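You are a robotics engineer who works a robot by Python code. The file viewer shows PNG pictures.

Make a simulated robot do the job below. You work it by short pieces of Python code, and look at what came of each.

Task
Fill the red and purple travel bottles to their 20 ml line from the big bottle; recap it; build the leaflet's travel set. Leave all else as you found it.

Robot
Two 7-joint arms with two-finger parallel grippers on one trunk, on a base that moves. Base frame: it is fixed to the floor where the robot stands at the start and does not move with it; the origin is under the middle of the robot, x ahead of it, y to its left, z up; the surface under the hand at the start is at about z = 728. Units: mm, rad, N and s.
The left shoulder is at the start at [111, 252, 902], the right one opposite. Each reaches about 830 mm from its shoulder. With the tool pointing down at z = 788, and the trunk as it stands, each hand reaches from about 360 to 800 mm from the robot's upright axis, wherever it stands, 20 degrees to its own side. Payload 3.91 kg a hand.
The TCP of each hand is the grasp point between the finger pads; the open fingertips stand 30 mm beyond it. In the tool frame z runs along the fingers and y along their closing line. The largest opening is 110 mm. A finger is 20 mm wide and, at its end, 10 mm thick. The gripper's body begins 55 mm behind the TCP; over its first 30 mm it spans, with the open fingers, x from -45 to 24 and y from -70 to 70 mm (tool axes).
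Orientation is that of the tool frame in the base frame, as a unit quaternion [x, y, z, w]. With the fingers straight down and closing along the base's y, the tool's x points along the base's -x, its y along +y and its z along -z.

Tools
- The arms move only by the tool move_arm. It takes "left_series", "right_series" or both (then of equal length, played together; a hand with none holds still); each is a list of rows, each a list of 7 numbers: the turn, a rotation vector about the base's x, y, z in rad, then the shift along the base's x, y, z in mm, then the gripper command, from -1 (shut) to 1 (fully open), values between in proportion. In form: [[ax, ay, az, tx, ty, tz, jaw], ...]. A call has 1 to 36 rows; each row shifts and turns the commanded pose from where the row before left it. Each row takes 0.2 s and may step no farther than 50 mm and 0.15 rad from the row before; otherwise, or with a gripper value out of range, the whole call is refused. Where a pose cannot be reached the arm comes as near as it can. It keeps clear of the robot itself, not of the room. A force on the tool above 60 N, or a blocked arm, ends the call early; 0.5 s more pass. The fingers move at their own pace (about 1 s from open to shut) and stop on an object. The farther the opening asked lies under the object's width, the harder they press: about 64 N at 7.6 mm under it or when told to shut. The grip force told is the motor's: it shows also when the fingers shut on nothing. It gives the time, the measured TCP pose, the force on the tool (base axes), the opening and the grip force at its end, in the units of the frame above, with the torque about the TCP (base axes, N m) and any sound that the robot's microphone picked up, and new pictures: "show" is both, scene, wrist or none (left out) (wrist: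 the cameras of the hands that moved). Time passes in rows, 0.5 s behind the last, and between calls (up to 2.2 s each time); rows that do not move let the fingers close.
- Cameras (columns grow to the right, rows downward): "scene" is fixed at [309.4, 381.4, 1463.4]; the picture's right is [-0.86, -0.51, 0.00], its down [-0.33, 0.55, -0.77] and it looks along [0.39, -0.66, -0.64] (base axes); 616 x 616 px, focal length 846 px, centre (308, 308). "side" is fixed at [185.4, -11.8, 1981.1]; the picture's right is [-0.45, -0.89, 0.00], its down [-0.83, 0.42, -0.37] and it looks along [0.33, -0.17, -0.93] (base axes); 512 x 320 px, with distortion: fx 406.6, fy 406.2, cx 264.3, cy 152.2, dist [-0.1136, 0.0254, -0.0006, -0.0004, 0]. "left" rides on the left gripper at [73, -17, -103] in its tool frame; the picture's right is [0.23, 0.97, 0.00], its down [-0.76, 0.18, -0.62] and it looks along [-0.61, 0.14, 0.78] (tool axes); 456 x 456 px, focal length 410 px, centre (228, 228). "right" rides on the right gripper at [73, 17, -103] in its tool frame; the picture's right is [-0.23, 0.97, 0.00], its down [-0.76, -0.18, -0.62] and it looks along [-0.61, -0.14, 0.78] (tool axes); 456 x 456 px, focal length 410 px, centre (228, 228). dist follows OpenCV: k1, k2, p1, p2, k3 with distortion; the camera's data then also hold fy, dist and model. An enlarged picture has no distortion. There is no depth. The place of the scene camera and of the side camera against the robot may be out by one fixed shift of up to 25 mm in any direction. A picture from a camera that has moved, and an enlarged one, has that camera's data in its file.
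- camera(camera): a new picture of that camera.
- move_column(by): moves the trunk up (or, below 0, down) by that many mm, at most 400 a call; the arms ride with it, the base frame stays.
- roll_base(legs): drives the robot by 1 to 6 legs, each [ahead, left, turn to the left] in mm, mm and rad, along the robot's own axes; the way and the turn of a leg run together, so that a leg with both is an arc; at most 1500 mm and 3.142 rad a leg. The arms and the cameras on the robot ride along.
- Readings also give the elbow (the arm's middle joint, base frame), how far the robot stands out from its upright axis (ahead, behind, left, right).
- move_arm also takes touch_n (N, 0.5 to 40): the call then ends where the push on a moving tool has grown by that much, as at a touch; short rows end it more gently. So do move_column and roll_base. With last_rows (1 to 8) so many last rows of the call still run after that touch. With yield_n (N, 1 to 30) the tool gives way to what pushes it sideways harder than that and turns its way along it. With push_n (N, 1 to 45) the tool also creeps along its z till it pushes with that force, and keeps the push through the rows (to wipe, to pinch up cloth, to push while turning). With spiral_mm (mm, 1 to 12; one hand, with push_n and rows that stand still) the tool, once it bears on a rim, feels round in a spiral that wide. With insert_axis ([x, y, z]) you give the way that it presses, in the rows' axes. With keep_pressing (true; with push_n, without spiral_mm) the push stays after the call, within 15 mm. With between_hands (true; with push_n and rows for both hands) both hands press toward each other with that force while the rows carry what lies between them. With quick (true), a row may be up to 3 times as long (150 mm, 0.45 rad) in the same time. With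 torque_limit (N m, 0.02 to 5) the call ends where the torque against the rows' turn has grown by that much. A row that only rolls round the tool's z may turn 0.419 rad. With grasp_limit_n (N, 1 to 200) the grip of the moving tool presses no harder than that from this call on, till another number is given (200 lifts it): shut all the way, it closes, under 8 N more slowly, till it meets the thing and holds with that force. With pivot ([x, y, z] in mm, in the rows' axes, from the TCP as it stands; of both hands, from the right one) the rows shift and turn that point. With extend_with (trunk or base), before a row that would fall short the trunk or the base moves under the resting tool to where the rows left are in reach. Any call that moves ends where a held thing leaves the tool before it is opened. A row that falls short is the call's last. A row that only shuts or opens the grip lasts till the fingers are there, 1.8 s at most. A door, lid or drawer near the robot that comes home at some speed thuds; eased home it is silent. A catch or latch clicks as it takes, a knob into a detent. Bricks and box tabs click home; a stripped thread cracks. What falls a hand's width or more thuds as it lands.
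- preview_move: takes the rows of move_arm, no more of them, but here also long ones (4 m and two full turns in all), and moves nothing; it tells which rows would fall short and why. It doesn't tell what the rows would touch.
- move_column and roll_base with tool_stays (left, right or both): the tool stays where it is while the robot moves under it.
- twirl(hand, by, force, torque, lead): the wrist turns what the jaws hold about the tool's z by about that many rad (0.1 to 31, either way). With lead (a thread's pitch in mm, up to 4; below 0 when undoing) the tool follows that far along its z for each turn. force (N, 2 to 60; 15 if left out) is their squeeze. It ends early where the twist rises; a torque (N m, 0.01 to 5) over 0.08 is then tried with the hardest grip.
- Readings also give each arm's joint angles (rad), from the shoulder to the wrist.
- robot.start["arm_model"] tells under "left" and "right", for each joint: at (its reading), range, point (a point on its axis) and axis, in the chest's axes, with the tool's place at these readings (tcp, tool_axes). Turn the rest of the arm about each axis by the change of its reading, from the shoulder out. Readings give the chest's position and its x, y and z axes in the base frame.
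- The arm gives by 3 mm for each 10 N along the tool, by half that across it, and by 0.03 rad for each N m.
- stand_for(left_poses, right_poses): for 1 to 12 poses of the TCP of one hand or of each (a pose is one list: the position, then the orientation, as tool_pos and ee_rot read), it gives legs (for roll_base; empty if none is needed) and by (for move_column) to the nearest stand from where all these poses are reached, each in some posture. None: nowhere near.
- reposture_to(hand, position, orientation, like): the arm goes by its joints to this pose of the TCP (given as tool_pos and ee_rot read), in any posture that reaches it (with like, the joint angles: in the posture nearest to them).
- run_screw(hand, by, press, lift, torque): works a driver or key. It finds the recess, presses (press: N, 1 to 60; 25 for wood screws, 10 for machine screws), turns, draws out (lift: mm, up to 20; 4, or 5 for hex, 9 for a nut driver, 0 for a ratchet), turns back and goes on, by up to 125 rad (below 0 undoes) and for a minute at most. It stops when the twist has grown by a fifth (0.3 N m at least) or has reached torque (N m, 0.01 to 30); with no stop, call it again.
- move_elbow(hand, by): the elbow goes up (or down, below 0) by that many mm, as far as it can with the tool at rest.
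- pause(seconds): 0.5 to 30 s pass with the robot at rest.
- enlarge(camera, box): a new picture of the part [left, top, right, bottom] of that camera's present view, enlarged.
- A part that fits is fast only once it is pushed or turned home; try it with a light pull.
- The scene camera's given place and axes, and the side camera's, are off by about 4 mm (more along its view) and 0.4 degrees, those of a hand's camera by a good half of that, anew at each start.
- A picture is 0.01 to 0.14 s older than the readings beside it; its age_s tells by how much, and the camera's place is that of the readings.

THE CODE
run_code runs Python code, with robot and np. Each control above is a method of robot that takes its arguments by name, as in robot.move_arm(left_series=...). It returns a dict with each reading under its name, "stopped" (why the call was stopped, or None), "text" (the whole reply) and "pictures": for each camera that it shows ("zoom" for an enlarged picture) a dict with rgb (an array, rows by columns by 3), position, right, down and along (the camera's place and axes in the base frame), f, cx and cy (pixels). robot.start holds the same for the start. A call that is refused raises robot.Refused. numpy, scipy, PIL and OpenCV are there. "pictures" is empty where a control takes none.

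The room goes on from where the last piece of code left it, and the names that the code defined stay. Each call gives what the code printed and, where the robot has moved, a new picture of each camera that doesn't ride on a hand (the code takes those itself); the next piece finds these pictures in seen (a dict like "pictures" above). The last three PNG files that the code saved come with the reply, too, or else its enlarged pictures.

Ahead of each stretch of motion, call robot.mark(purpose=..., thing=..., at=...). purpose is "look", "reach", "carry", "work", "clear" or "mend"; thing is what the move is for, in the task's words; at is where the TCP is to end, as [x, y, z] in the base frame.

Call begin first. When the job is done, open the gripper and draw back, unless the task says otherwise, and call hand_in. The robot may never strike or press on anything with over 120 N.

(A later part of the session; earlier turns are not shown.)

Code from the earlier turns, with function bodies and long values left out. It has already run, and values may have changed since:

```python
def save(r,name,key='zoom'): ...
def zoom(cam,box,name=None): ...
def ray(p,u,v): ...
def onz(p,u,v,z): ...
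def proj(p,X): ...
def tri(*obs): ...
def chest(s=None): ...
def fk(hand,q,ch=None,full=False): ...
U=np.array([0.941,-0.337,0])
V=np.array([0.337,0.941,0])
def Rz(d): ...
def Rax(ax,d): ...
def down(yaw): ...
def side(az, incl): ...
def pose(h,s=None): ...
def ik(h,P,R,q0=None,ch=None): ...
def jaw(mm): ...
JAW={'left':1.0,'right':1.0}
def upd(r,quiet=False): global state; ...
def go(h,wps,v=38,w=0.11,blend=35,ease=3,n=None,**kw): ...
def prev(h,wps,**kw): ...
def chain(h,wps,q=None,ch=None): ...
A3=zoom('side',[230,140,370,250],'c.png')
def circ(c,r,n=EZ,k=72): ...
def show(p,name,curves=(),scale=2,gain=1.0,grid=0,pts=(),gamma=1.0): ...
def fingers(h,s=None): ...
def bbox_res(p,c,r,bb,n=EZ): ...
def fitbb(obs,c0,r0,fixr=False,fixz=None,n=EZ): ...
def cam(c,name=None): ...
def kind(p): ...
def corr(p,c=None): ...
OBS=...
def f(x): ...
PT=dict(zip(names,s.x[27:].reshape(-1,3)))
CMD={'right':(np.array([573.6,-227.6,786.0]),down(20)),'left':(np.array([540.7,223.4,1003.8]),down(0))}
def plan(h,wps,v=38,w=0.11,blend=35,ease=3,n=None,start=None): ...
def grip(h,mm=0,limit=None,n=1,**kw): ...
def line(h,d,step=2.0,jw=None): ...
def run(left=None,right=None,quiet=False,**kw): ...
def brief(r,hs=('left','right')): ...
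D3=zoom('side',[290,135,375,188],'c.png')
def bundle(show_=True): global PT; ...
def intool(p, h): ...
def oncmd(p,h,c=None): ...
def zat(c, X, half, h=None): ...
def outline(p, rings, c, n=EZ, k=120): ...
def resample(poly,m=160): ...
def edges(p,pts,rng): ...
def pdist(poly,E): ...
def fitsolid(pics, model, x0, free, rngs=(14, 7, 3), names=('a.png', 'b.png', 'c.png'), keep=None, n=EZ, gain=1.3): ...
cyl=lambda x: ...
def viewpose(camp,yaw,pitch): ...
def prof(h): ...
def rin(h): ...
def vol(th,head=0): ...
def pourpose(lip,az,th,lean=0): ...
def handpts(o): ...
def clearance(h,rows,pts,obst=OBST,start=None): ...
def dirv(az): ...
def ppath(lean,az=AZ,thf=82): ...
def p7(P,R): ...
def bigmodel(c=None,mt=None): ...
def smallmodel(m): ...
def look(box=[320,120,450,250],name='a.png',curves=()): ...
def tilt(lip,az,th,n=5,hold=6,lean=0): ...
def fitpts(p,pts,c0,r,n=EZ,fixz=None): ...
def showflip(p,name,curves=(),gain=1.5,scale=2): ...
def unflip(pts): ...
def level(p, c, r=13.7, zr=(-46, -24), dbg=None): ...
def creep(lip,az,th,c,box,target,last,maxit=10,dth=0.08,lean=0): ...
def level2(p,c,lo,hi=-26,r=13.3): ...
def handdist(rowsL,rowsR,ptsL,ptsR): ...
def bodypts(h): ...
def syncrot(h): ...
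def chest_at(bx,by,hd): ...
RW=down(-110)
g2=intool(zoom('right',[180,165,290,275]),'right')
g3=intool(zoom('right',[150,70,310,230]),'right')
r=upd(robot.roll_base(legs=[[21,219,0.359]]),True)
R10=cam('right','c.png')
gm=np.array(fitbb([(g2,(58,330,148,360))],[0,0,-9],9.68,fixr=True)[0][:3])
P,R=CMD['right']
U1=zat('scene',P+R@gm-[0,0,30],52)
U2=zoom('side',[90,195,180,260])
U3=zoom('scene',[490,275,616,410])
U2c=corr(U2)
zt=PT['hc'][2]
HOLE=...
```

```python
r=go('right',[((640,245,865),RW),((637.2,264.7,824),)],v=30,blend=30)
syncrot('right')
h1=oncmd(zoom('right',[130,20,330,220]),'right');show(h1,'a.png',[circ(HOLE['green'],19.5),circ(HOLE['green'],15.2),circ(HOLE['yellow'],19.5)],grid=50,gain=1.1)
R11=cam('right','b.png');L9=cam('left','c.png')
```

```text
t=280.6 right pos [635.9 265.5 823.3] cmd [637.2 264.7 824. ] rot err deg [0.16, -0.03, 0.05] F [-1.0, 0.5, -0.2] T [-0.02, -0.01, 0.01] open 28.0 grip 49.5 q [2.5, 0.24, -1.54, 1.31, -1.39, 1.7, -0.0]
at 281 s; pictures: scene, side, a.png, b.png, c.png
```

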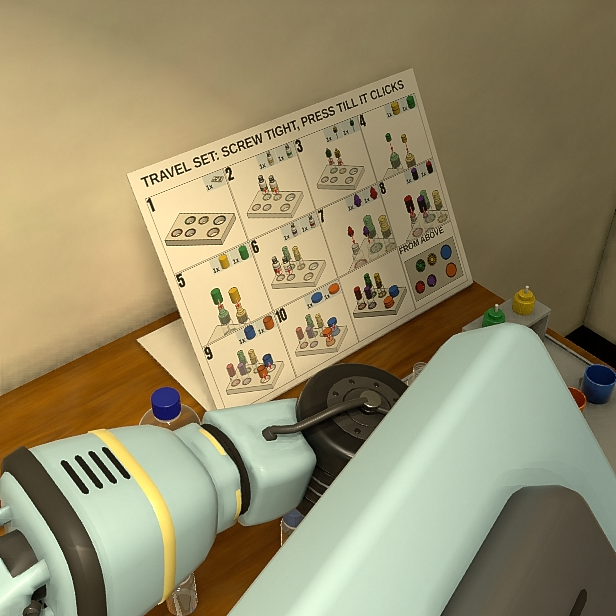

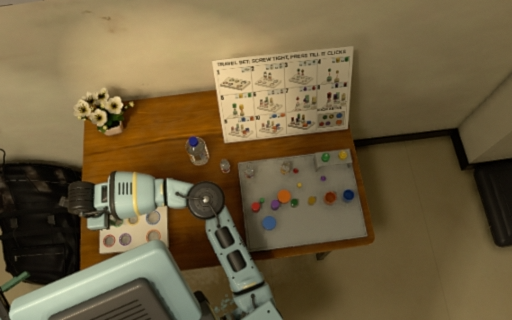

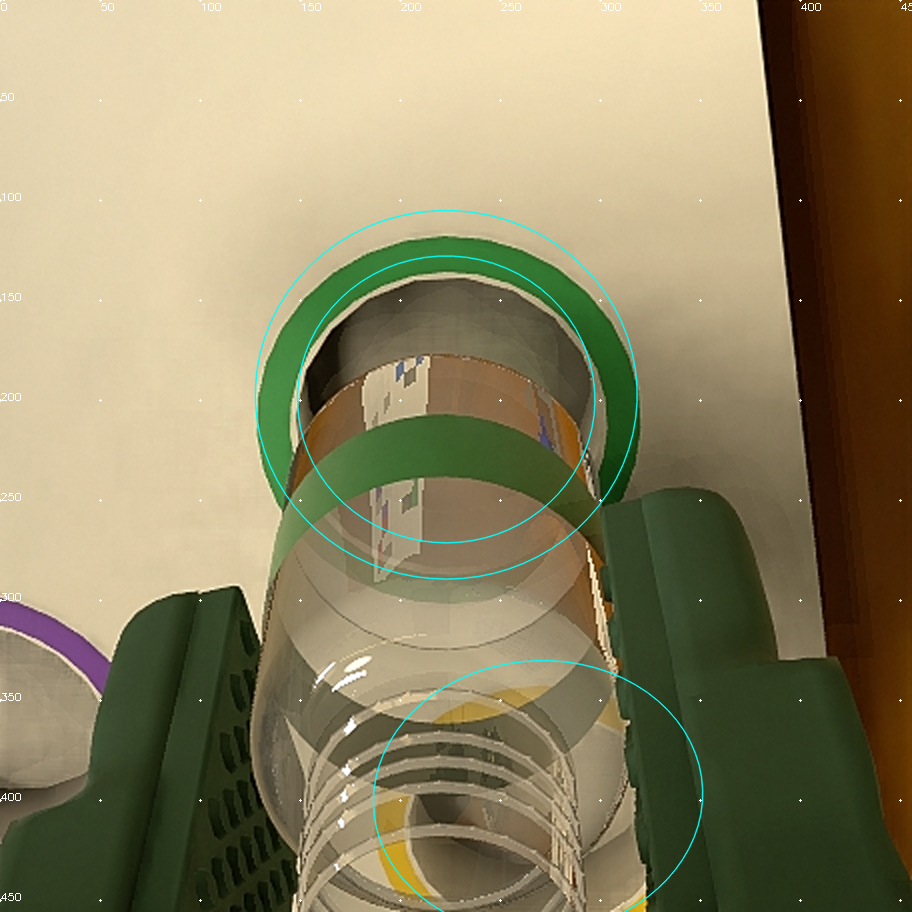

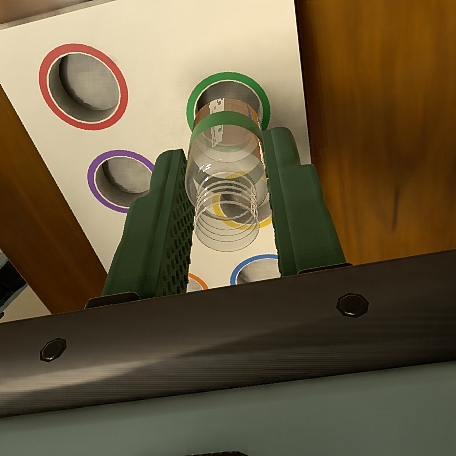

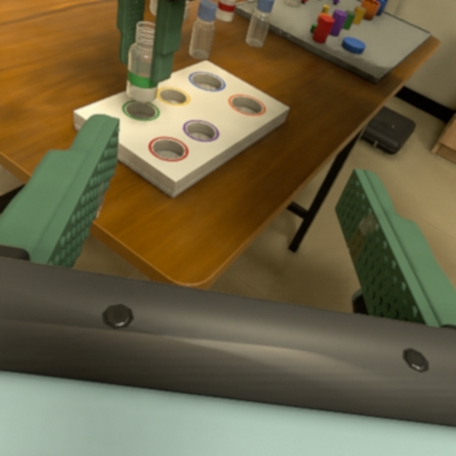

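```python
ring=lambda x:[([(0,x[3])],x[:3])]
h2=oncmd(zoom('right',[30,30,150,150]),'right')
xg=fitsolid([h1],ring,[*(HOLE['green']-2.7*V),19.5],[0,1,2],rngs=(7,4,3),keep=lambda i,j,E:E[:,1]<240)
xr=fitsolid([h2],ring,[*(HOLE['red']-2.7*V),19.5],[0,1,2],rngs=(8,5,3),names=['b.png'])
print(np.linalg.norm(xg[:3]-xr[:3]),np.linalg.norm(HOLE['green']-HOLE['red']))
L10=oncmd(zoom('left',[100,20,200,120]),'left');show(L10,'c.png',grid=50,gain=1.2)
```

```text
fit [636.23, 263.07, 745.69, 19.5] inliers 1.0
fit [588.64, 308.18, 746.01, 19.5] inliers 1.0
65.5800152909063 65.08408187070849
at 281 s; pictures: a.png, b.png, c.png
```

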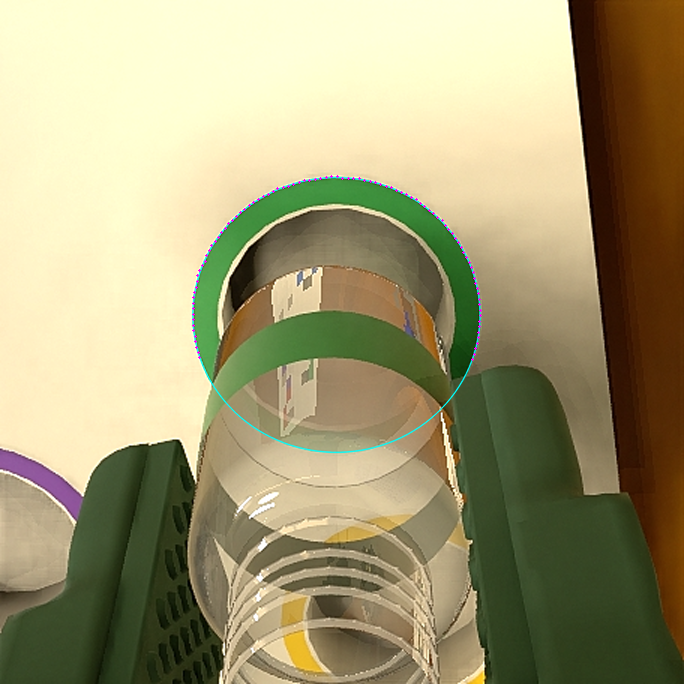

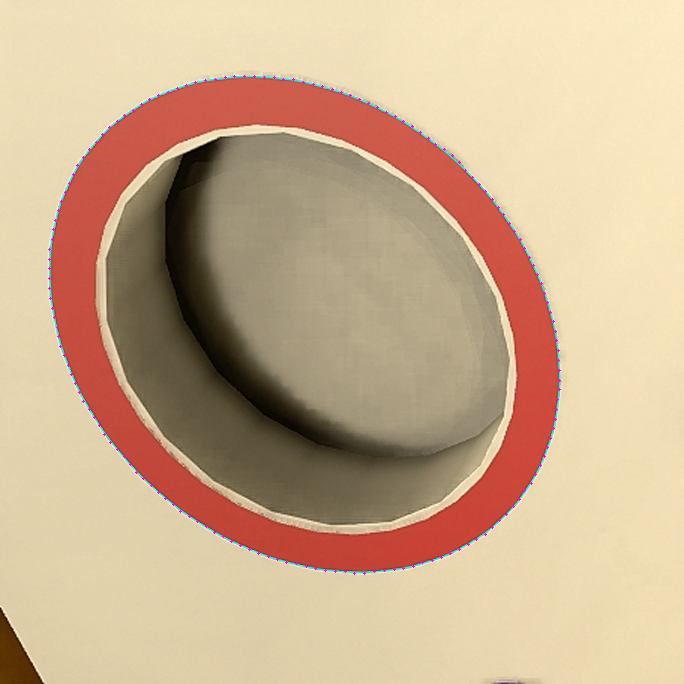

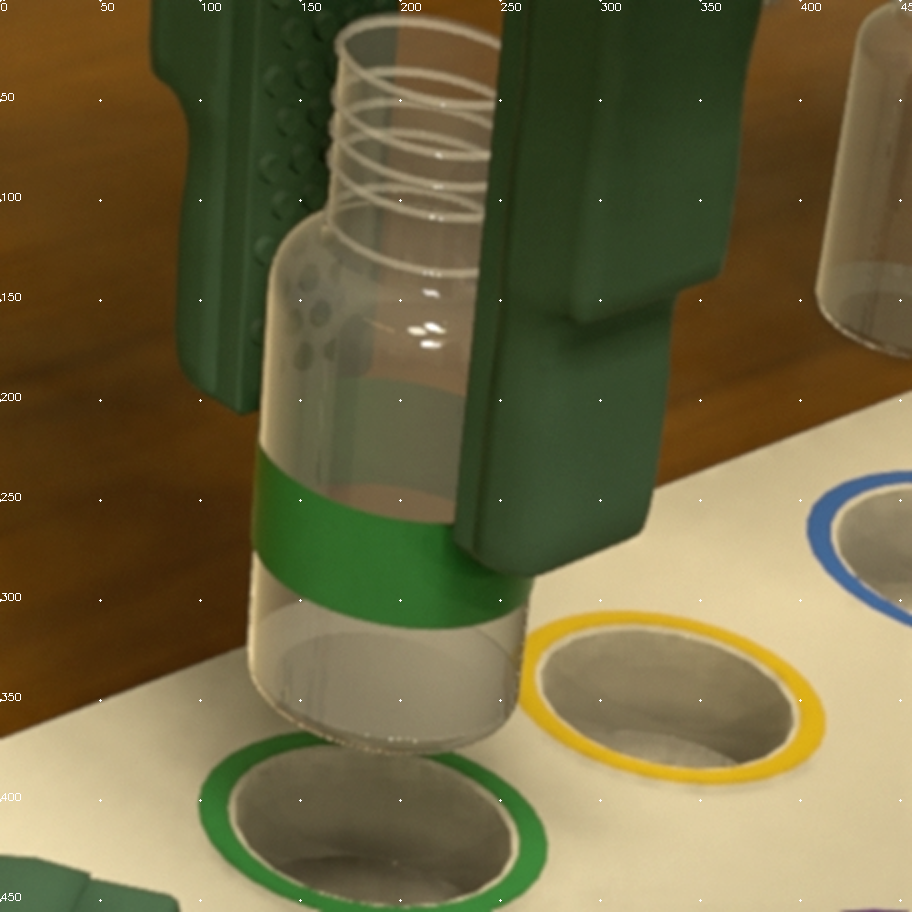

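```python
robot.mark(purpose='work',thing='green travel bottle',at=[636.5,263.1,790])
r=go('right',[((636.5,263.1,809),RW)],n=5)
r=run(right=line('right',[0,0,-24],2),touch_n=6)
L11=zoom('left',[100,30,200,130],'a.png')
```

```text
t=281.9 right pos [634.4 263.5 807.9] cmd [636.5 263.1 809. ] rot err deg [0.0, 0.0, 0.21] F [0.7, -1.0, 0.2] T [-0.03, -0.03, 0.0] open 28.0 grip 49.2 q [2.48, 0.25, -1.55, 1.34, -1.41, 1.68, 0.01]
  ! stopped in row 11 (right hand): the force on the tool changed by as much as was asked; the commanded pose now lies on the row's line, as far along as the tool got
t=284.6 right pos [634.8 263.  792.3] cmd [636.5 263.1 792.2] rot err deg [0.07, -0.09, 0.21] F [-0.6, -0.8, 0.4] T [0.0, 0.01, 0.0] open 28.0 grip 49.0 q [2.46, 0.25, -1.56, 1.35, -1.43, 1.66, 0.01]
at 285 s; pictures: scene, side, a.png
```

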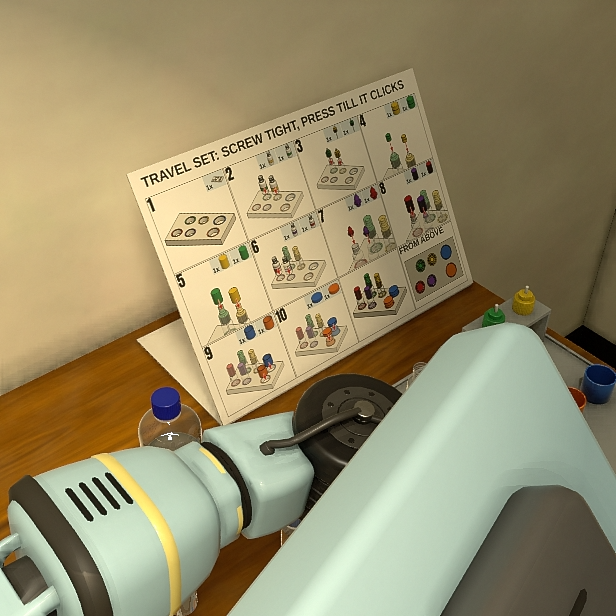

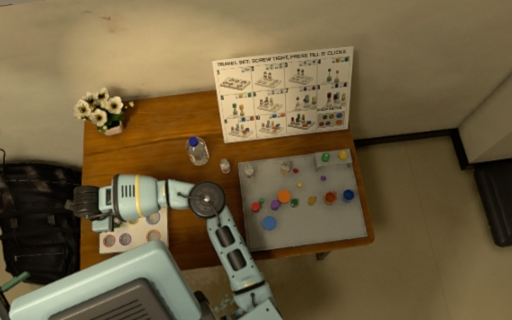

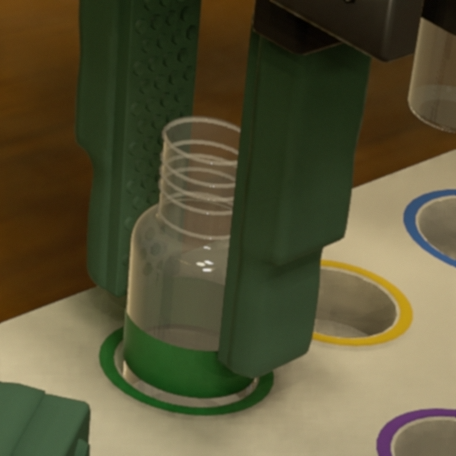

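```python
print(fitpts(h2,np.array([(165,240),(180,300),(225,375),(300,432),(400,456),(460,446),(170,185)])/1.5,xr[:3]-[0,0,13],15.0))
r=run(right=line('right',[0,0,-12],1.5),touch_n=25)
L11=zoom('left',[100,30,200,130],'a.png')
```

```text
(array([593.8, 309.2, 741.5]), [0.04, -0.05, 0.06, -0.01, -0.06, 0.04, -0.02, 0.0])
t=286.5 right pos [634.3 262.5 792.1] cmd [634.3 262.5 792.1] rot err deg [0.58, -0.43, 0.05] F [2.1, 1.5, 22.2] T [0.0, -0.01, -0.02] open 28.0 grip 48.9 q [2.45, 0.26, -1.56, 1.35, -1.43, 1.65, 0.02]
at 287 s; pictures: scene, side, a.png
```

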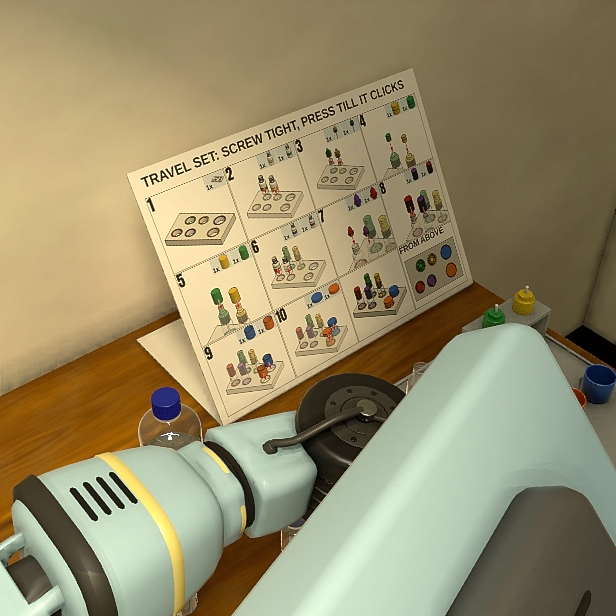

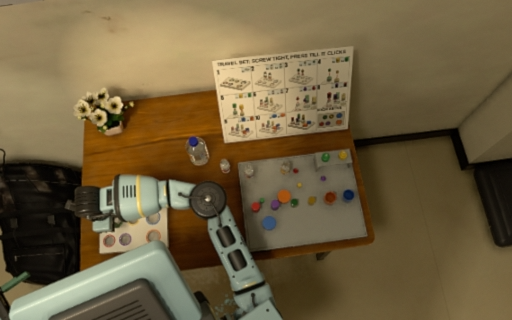

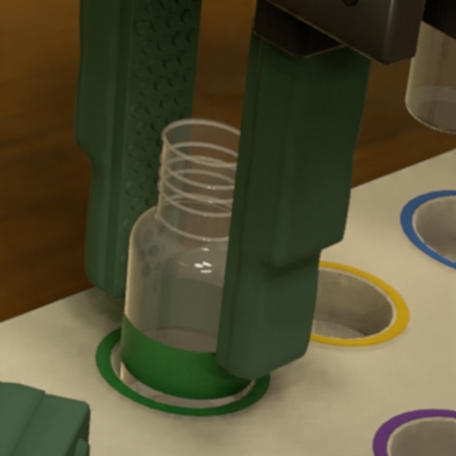

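```python
CMD['right']=(np.array([636.5,263.1,780.2]),CMD['right'][1])
show(h2,'a.png',[circ(xr[:3],15.2),circ(xr[:3]-[0,0,12],15.2),circ(xr[:3]-[0,0,15],15.2)],gain=1.2,grid=50)
h3=intool(zoom('right',[140,40,320,220]),'right');show(h3,'b.png',gain=1.2,grid=50)
```

```text
at 287 s; pictures: a.png, b.png
```

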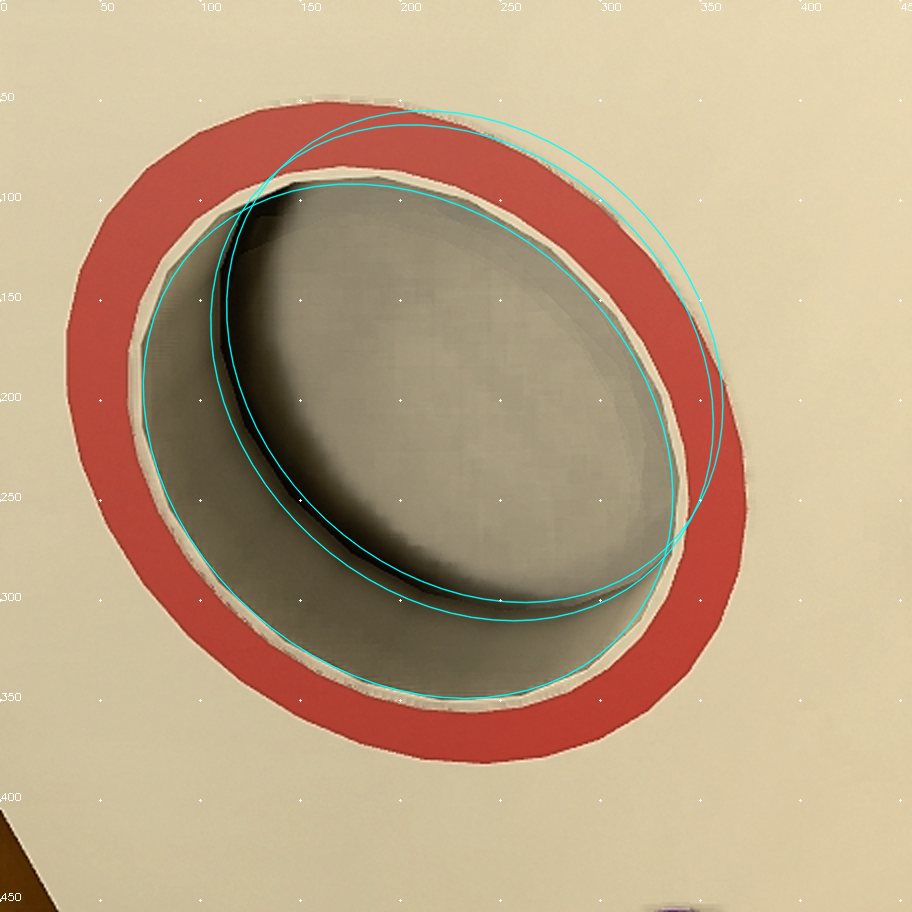

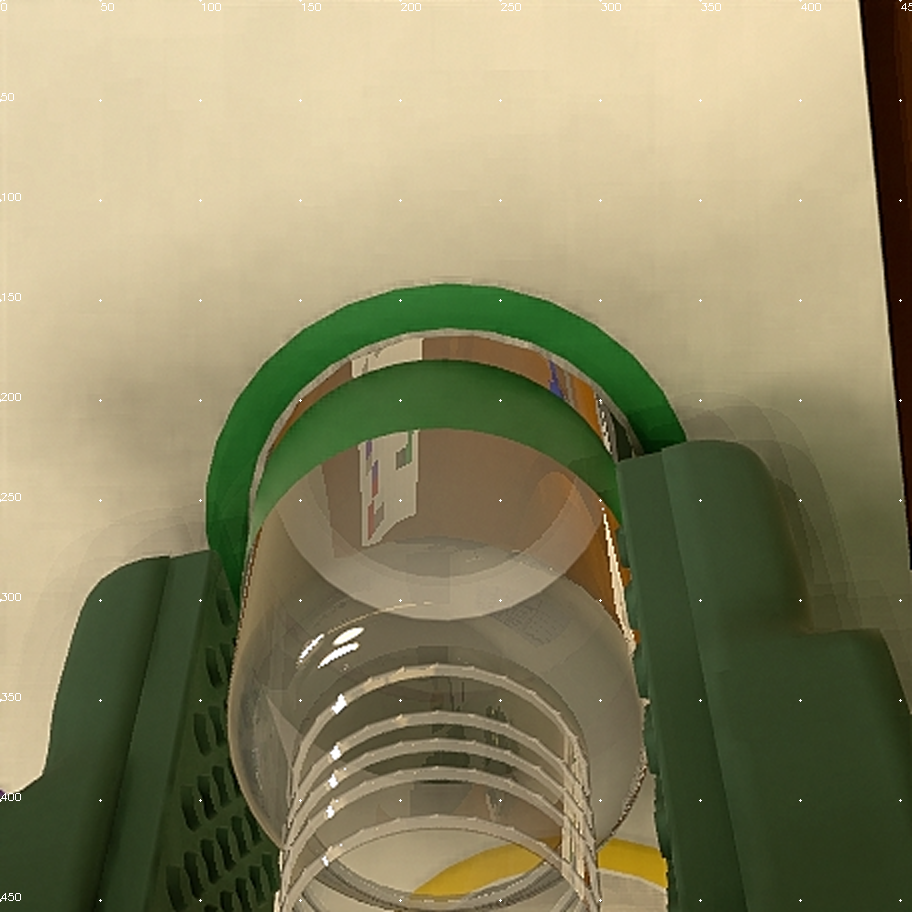

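```python
xx=fitsolid([h3],ring,[0,0.7,46,19.45],[0,1,2],rngs=(12,6,3),keep=lambda i,j,E:(E[:,1]<215)|((E[:,0]<150)&(E[:,1]<270)),n=[0,0,-1])
r=run(right=line('right',[0,0,15.5],3)+[[0]*6+[-1]]*2)
L12=zoom('left',[100,30,200,130],'b.png')
```

```text
fit [-0.57, 0.37, 45.94, 19.45] inliers 1.0
  ! right_mean force: [0.46, 0.2, 0.61]
t=288.2 right pos [635.7 263.  795.8] cmd [636.5 263.1 795.7] rot err deg [0.16, -0.03, 0.21] F [-0.6, 0.1, 0.2] T [-0.02, -0.03, 0.04] open 28.0 grip 49.5 q [2.46, 0.25, -1.56, 1.34, -1.42, 1.66, 0.01]
at 288 s; pictures: scene, side, a.png, b.png
```

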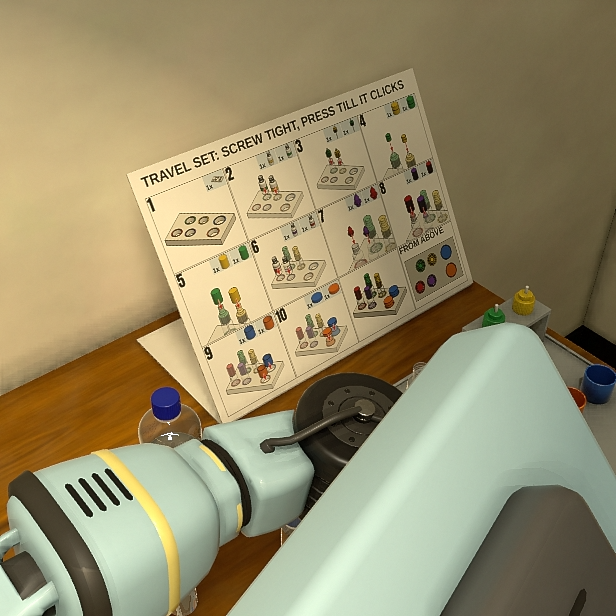

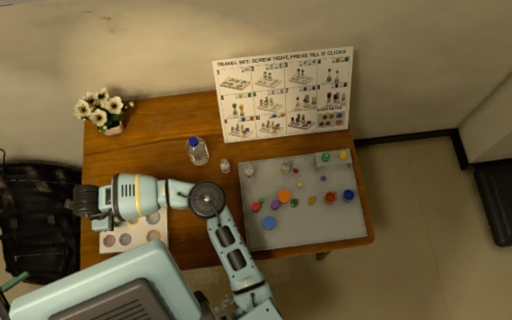

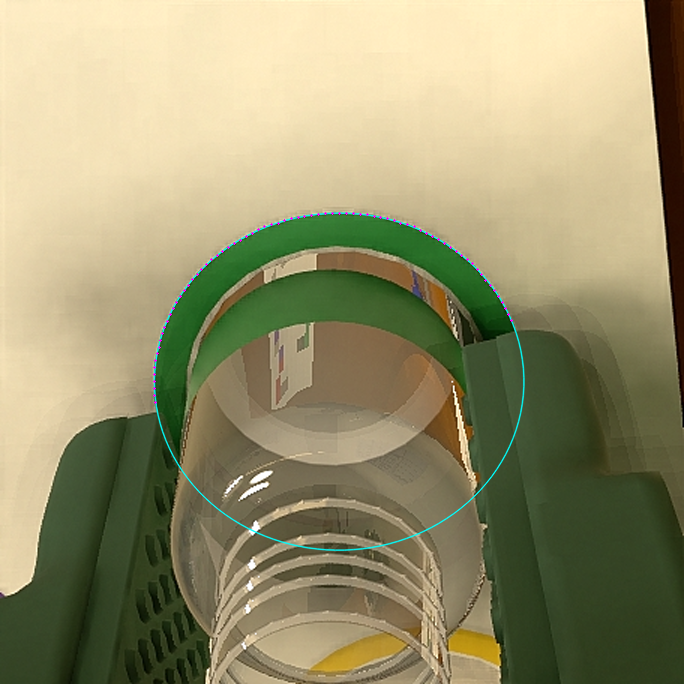

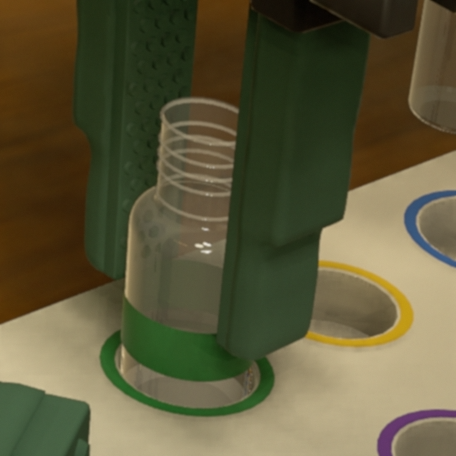

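```python
r=go('right',[((636.9,262.3,792.5),RW)],n=3,quiet=True)
r=run(right=[[0]*6+[-1] for _ in range(8)],push_n=40)
h4=intool(zoom('right',[140,40,320,220]),'right')
xx=fitsolid([h4],ring,[0,0.2,46,19.45],[0,1,2],rngs=(12,6,3),keep=lambda i,j,E:(E[:,1]<215)|((E[:,0]<150)&(E[:,1]<270)),n=[0,0,-1])
L12=zoom('left',[100,30,200,130],'b.png')
```

```text
! right_mean force: [0.71, -1.14, 28.51]
t=290.9 right pos [635.2 263.6 789.3] cmd [636.9 262.3 789.3] rot err deg [0.75, -0.87, 0.05] F [1.5, -1.1, 36.3] T [0.04, 0.02, 0.02] open 28.1 grip 49.7 q [2.44, 0.26, -1.56, 1.36, -1.44, 1.64, 0.02]
fit [-0.42, -0.88, 42.9, 19.45] inliers 1.0
at 291 s; pictures: scene, side, a.png, b.png
```

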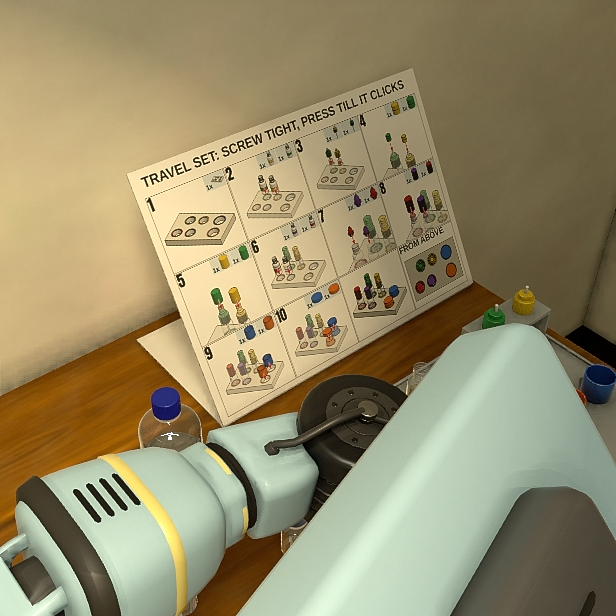

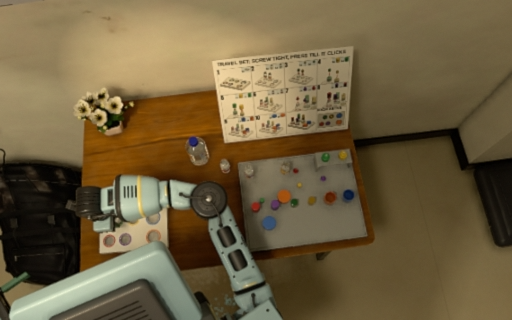

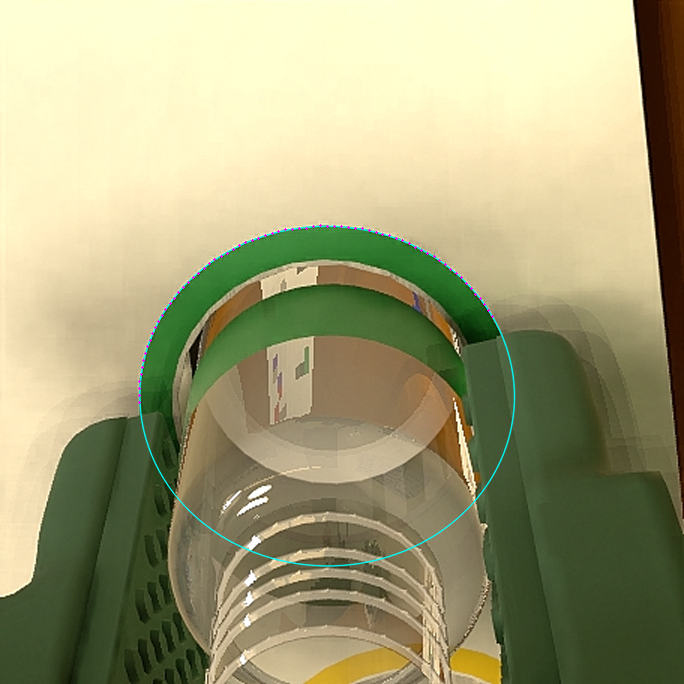

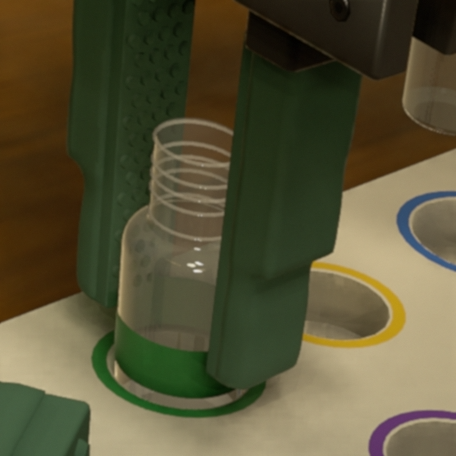

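```python
CMD['right']=(CMD['right'][0],RW)
r=run(right=[[0,0,-0.04,0,0,0,-1] for _ in range(4)],torque_limit=0.15)
```

```text
! stopped in row 3 (right hand): the torque grew by the amount asked; the commanded pose is now the measured one
t=291.8 right pos [635.3 262.6 788.5] cmd [636.9 262.3 789.3] rot err deg [0.67, -0.79, 0.02] F [0.1, 0.6, 1.6] T [0.02, 0.02, 0.01] open 28.0 grip 49.9 q [2.44, 0.27, -1.56, 1.36, -1.45, 1.64, 0.06]
at 292 s; pictures: scene, side
```

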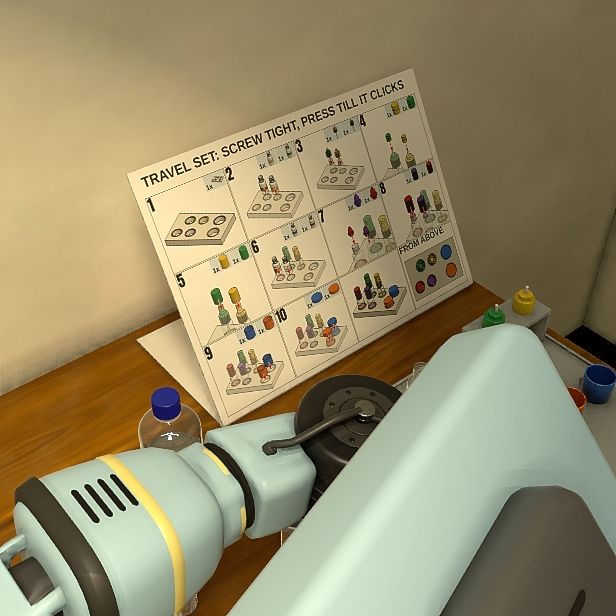

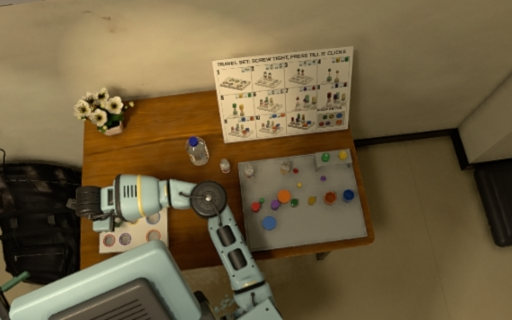

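```python
syncrot('right');CMD['right']=(np.array([636.3,262.5,789.0]),CMD['right'][1])
rows=plan('right',[((636.5,262.7,789.5),down(-104))],n=4,ease=0)
r=run(right=rows,torque_limit=0.12)
```

```text
t=293.1 right pos [636.9 262.8 787.9] cmd [636.5 262.7 789.5] rot err deg [0.0, -0.0, 0.44] F [0.4, 0.5, 1.7] T [0.03, -0.04, 0.0] open 28.0 grip 48.9 q [2.44, 0.25, -1.55, 1.34, -1.44, 1.66, -0.1]
at 293 s; pictures: scene, side
```

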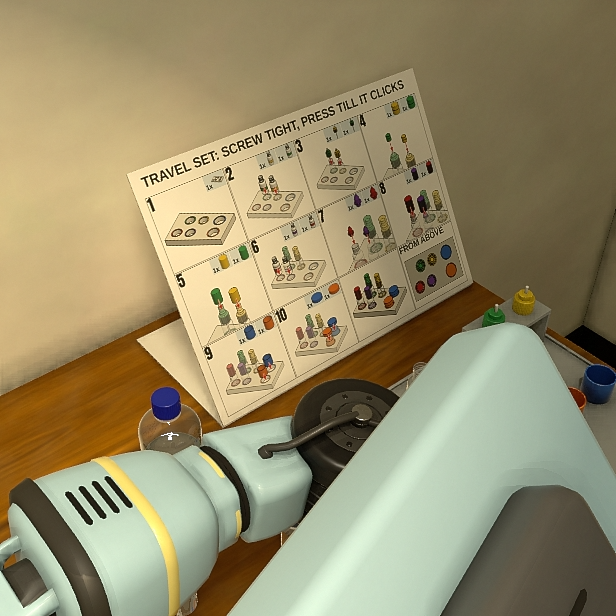

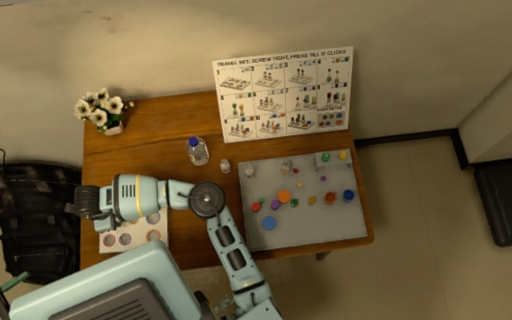

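```python
syncrot('right')
robot.mark(purpose='clear',thing='green travel bottle',at=[636,263,868])
grip('right',41,quiet=True)
robot.mark(purpose='reach',thing='yellow travel bottle',at=[552.3,-281,792])
r=go('right',[((636.5,262.7,880),RW),((556,-262,885),),((552.3,-281,850),)],v=42,blend=35)
syncrot('right')
y1=oncmd(zoom('right',[170,75,290,195]),'right');show(y1,'a.png',[circ(PT['yelm'],9.68)],grid=50,gain=1.2)
L13=oncmd(zoom('left',[100,20,210,130]),'left');show(L13,'b.png')
```

```text
t=298.0 right pos [ 556.6 -281.8  845.9] cmd [ 552.3 -281.   850. ] rot err deg [0.07, -0.09, 0.05] F [0.3, -0.2, 0.5] T [-0.01, -0.02, -0.01] open 40.7 grip 0.1 q [2.75, 1.49, -1.63, 1.61, -1.52, 1.96, -0.96]
at 298 s; pictures: scene, side, a.png, b.png
```

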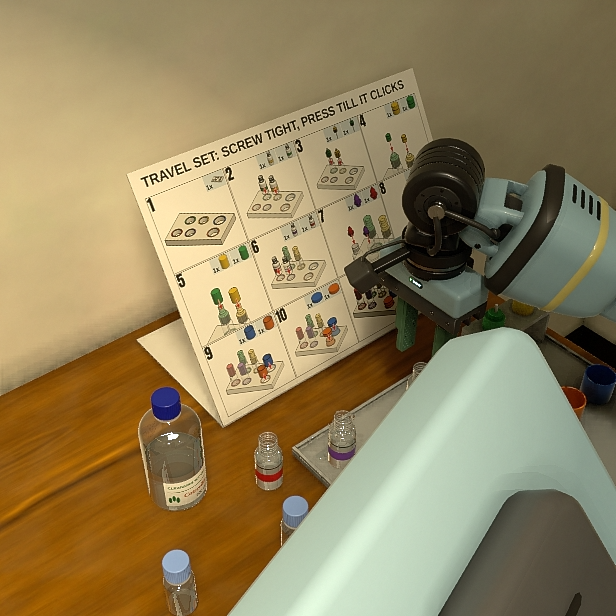

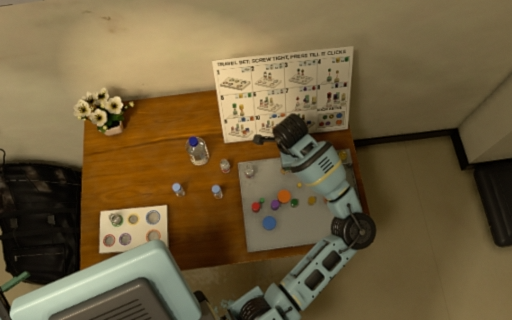

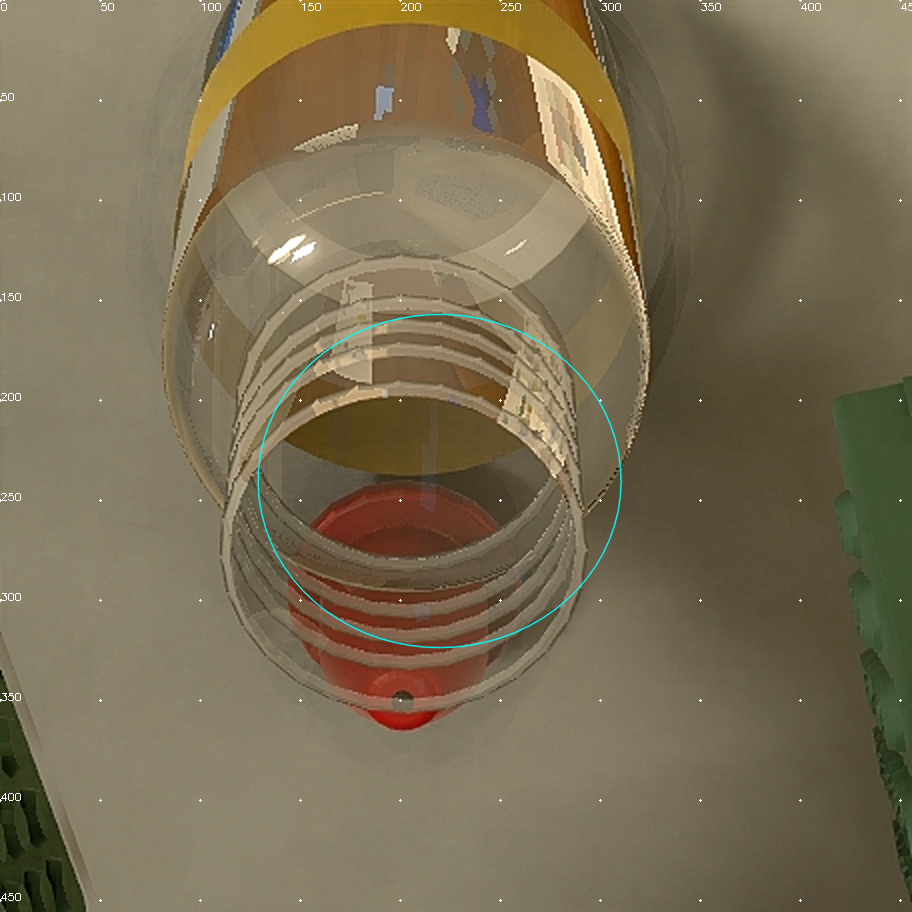

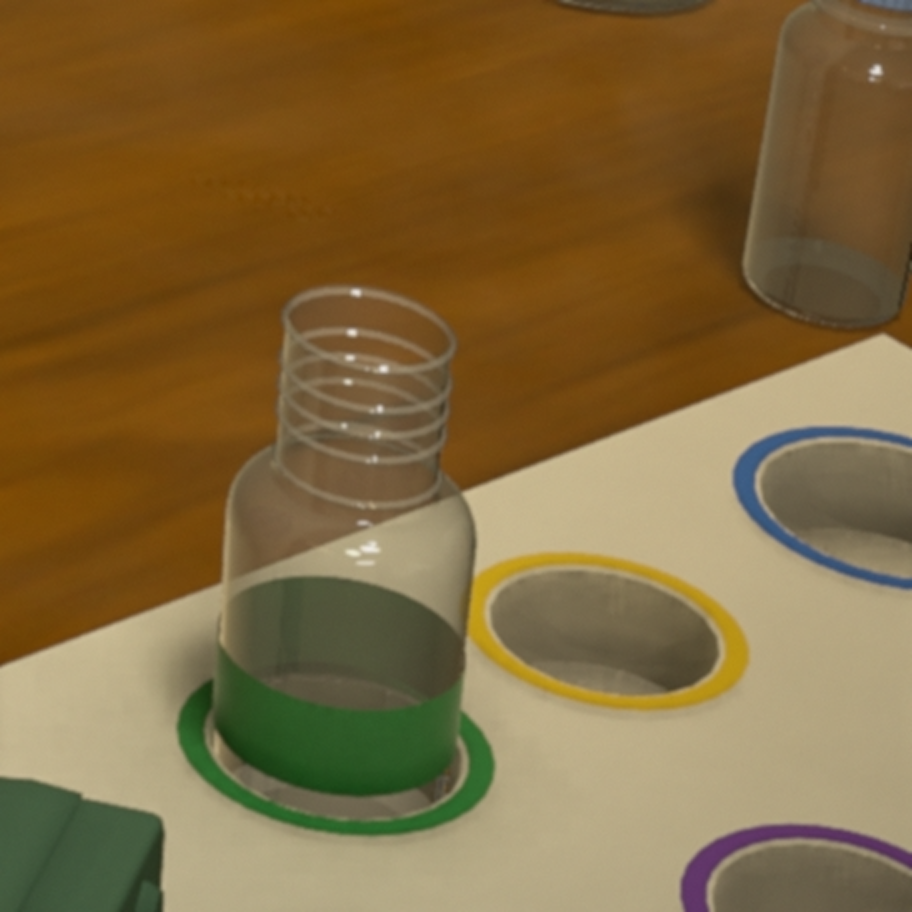

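```python
NZ=np.array([0,0,-1.])
def mouth(p,bb,z0,r=9.68):
    o=fitbb([(intool(p,'right'),bb)],[0,0,z0],r,fixr=True,n=NZ);print('mouth in tool',o);return np.array(o[0][:3])
def resync(h):
    CMD[h]=pose(h)
def rel(h,t,R=None):
    # base-frame point of tool-frame point t
    return CMD[h][0]+pose(h)[1]@np.array(t,float)
resync('right')
m=mouth(y1,(110.5,293.5,190.5,357),46);X=rel('right',m);print(X)
r=go('right',[(X+[0,0,-9],RW,41)],v=20)
y2=intool(zoom('right',[175,165,285,275]),'right');show(y2,'a.png',[circ((0,0,-9),9.68,NZ)],grid=50,gain=1.3)
```

```text
mouth in tool ([-1.26, -2.31, 44.88, 9.68], [-0.03, 0.03, 0.03, -0.03, -0.0])
[ 554.1 -282.1  801. ]
t=299.7 right pos [ 550.7 -282.   792.1] cmd [ 554.1 -282.1  792. ] rot err deg [-0.36, 0.31, -0.46] F [-0.2, 0.4, 0.2] T [0.02, 0.02, -0.01] open 40.7 grip 0.0 q [2.65, 1.56, -1.67, 1.69, -1.54, 1.83, -0.94]
at 300 s; pictures: scene, side, a.png
```

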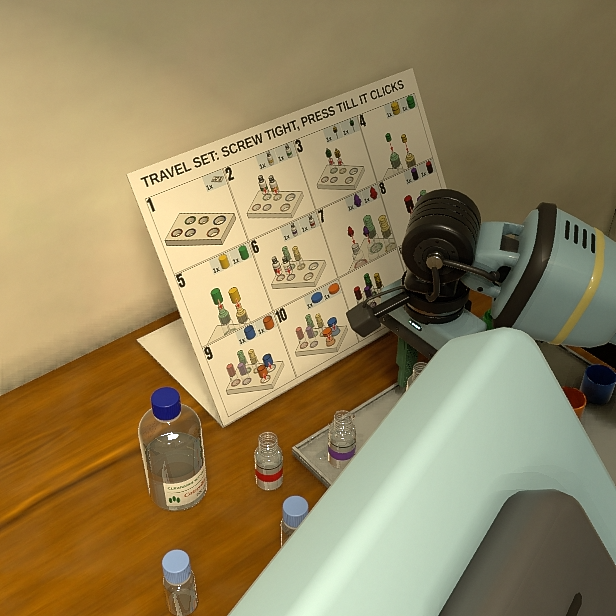

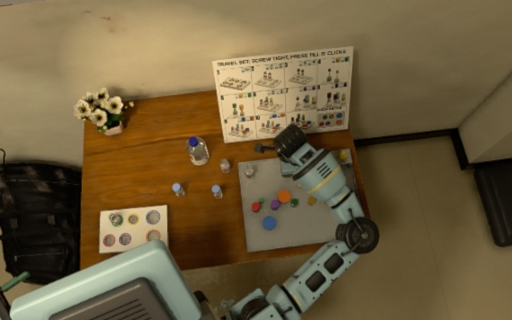

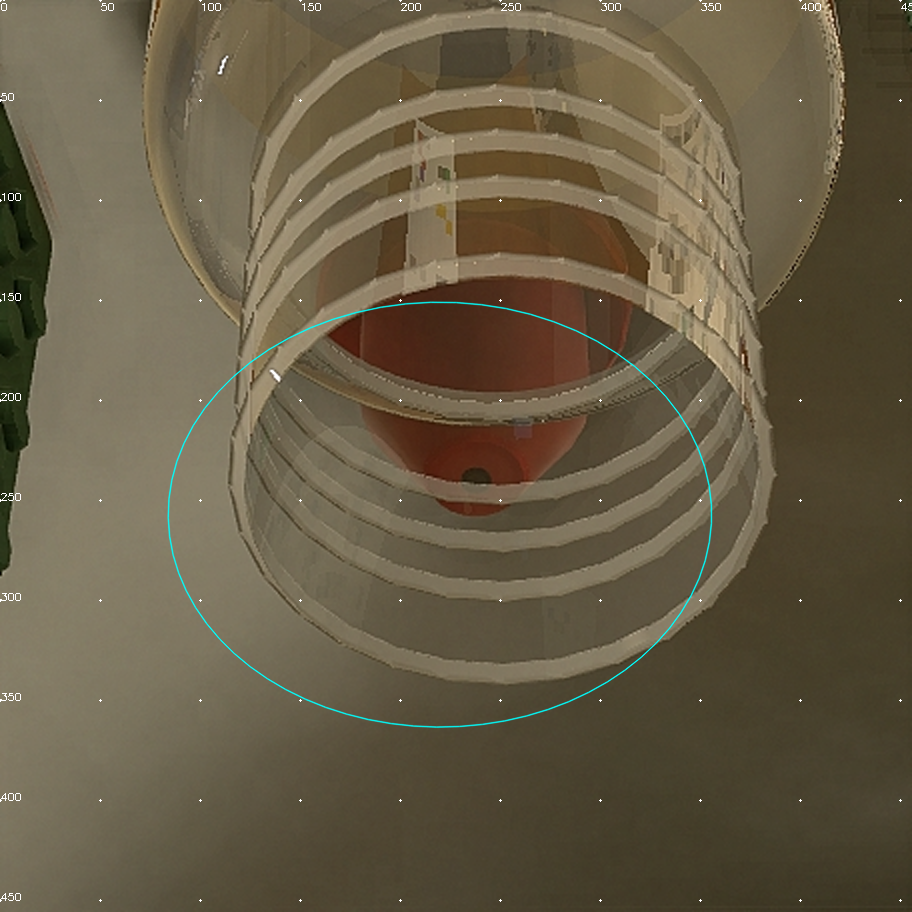

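```python
m=mouth(y2,(114,388,126.5,342),-9);d=pose('right')[1]@[m[0],m[1],0]
CMD['right']=(np.array([550.4,-281.6,794.0]),pose('right')[1]);print(d)
def still(h,n): return [[0]*6+[JAW[h]] for _ in range(n)]
def go(h,wps,v=38,w=0.11,blend=35,ease=4,n=None,settle=0,**kw):
    rows=plan(h,wps,v,w,blend,ease,n);rows+=[[0]*6+[rows[-1][6]] for _ in range(settle)];return run(**{h:rows},**kw)
r=go('right',[(CMD['right'][0]+d,RW,37)],n=3,quiet=True)
r=grip('right',0,55)
y3=intool(zoom('right',[175,165,285,275]),'right');show(y3,'a.png',[circ((0,0,-9),9.68,NZ)],grid=50,gain=1.3)
robot.mark(purpose='carry',thing='yellow travel bottle',at=[618.5,216,792])
HOLE={n:X+[-0.6,-1.7,2.4] for n,X in HOLE.items()}
P=CMD['right'][0]
r=go('right',[(P+[0,0,100],),((606,175,892),),(HOLE['yellow']+[0,0,78],)],v=40,blend=35,settle=2)
h5=intool(zoom('right',[130,20,330,220]),'right')
xx=fitsolid([h5],ring,[0,0,78,19.45],[0,1,2],rngs=(16,8,4,3),keep=lambda i,j,E:E[:,1]<235,n=NZ,names=['b.png'])
```

```text
mouth in tool ([1.21, 2.54, -8.6, 9.68], [0.02, -0.02, -0.02, 0.02, -0.0])
[ 2.8  0.2 -0. ]
  ! right_mean force: [0.17, -0.15, 0.15]
t=301.5 right pos [ 554.4 -281.   792.3] cmd [ 553.2 -281.4  794. ] rot err deg [-0.06, -0.32, 0.05] F [-0.1, 0.1, -0.3] T [-0.01, 0.04, 0.0] open 27.8 grip 50.6 q [2.64, 1.55, -1.66, 1.68, -1.54, 1.82, -0.96]
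  ! right hand out of reach, approached as far as the arm can: row 5 (row 5: joint 1, 6 at its end (1 is at the shoulder); short by 15.0 mm and 0.0 rad)
t=303.2 right pos [ 554.4 -272.2  880.3] cmd [ 554.4 -272.2  880.3] rot err deg [-0.06, -0.32, 0.05] F [-0.3, 0.0, -0.6] T [-0.01, 0.02, 0.03] open 27.8 grip 50.9 q [2.9, 1.45, -1.73, 1.59, -1.49, 2.01, -0.93]
fit [-6.59, 1.63, 96.59, 19.45] inliers 0.75
at 303 s; pictures: scene, side, a.png, b.png
```

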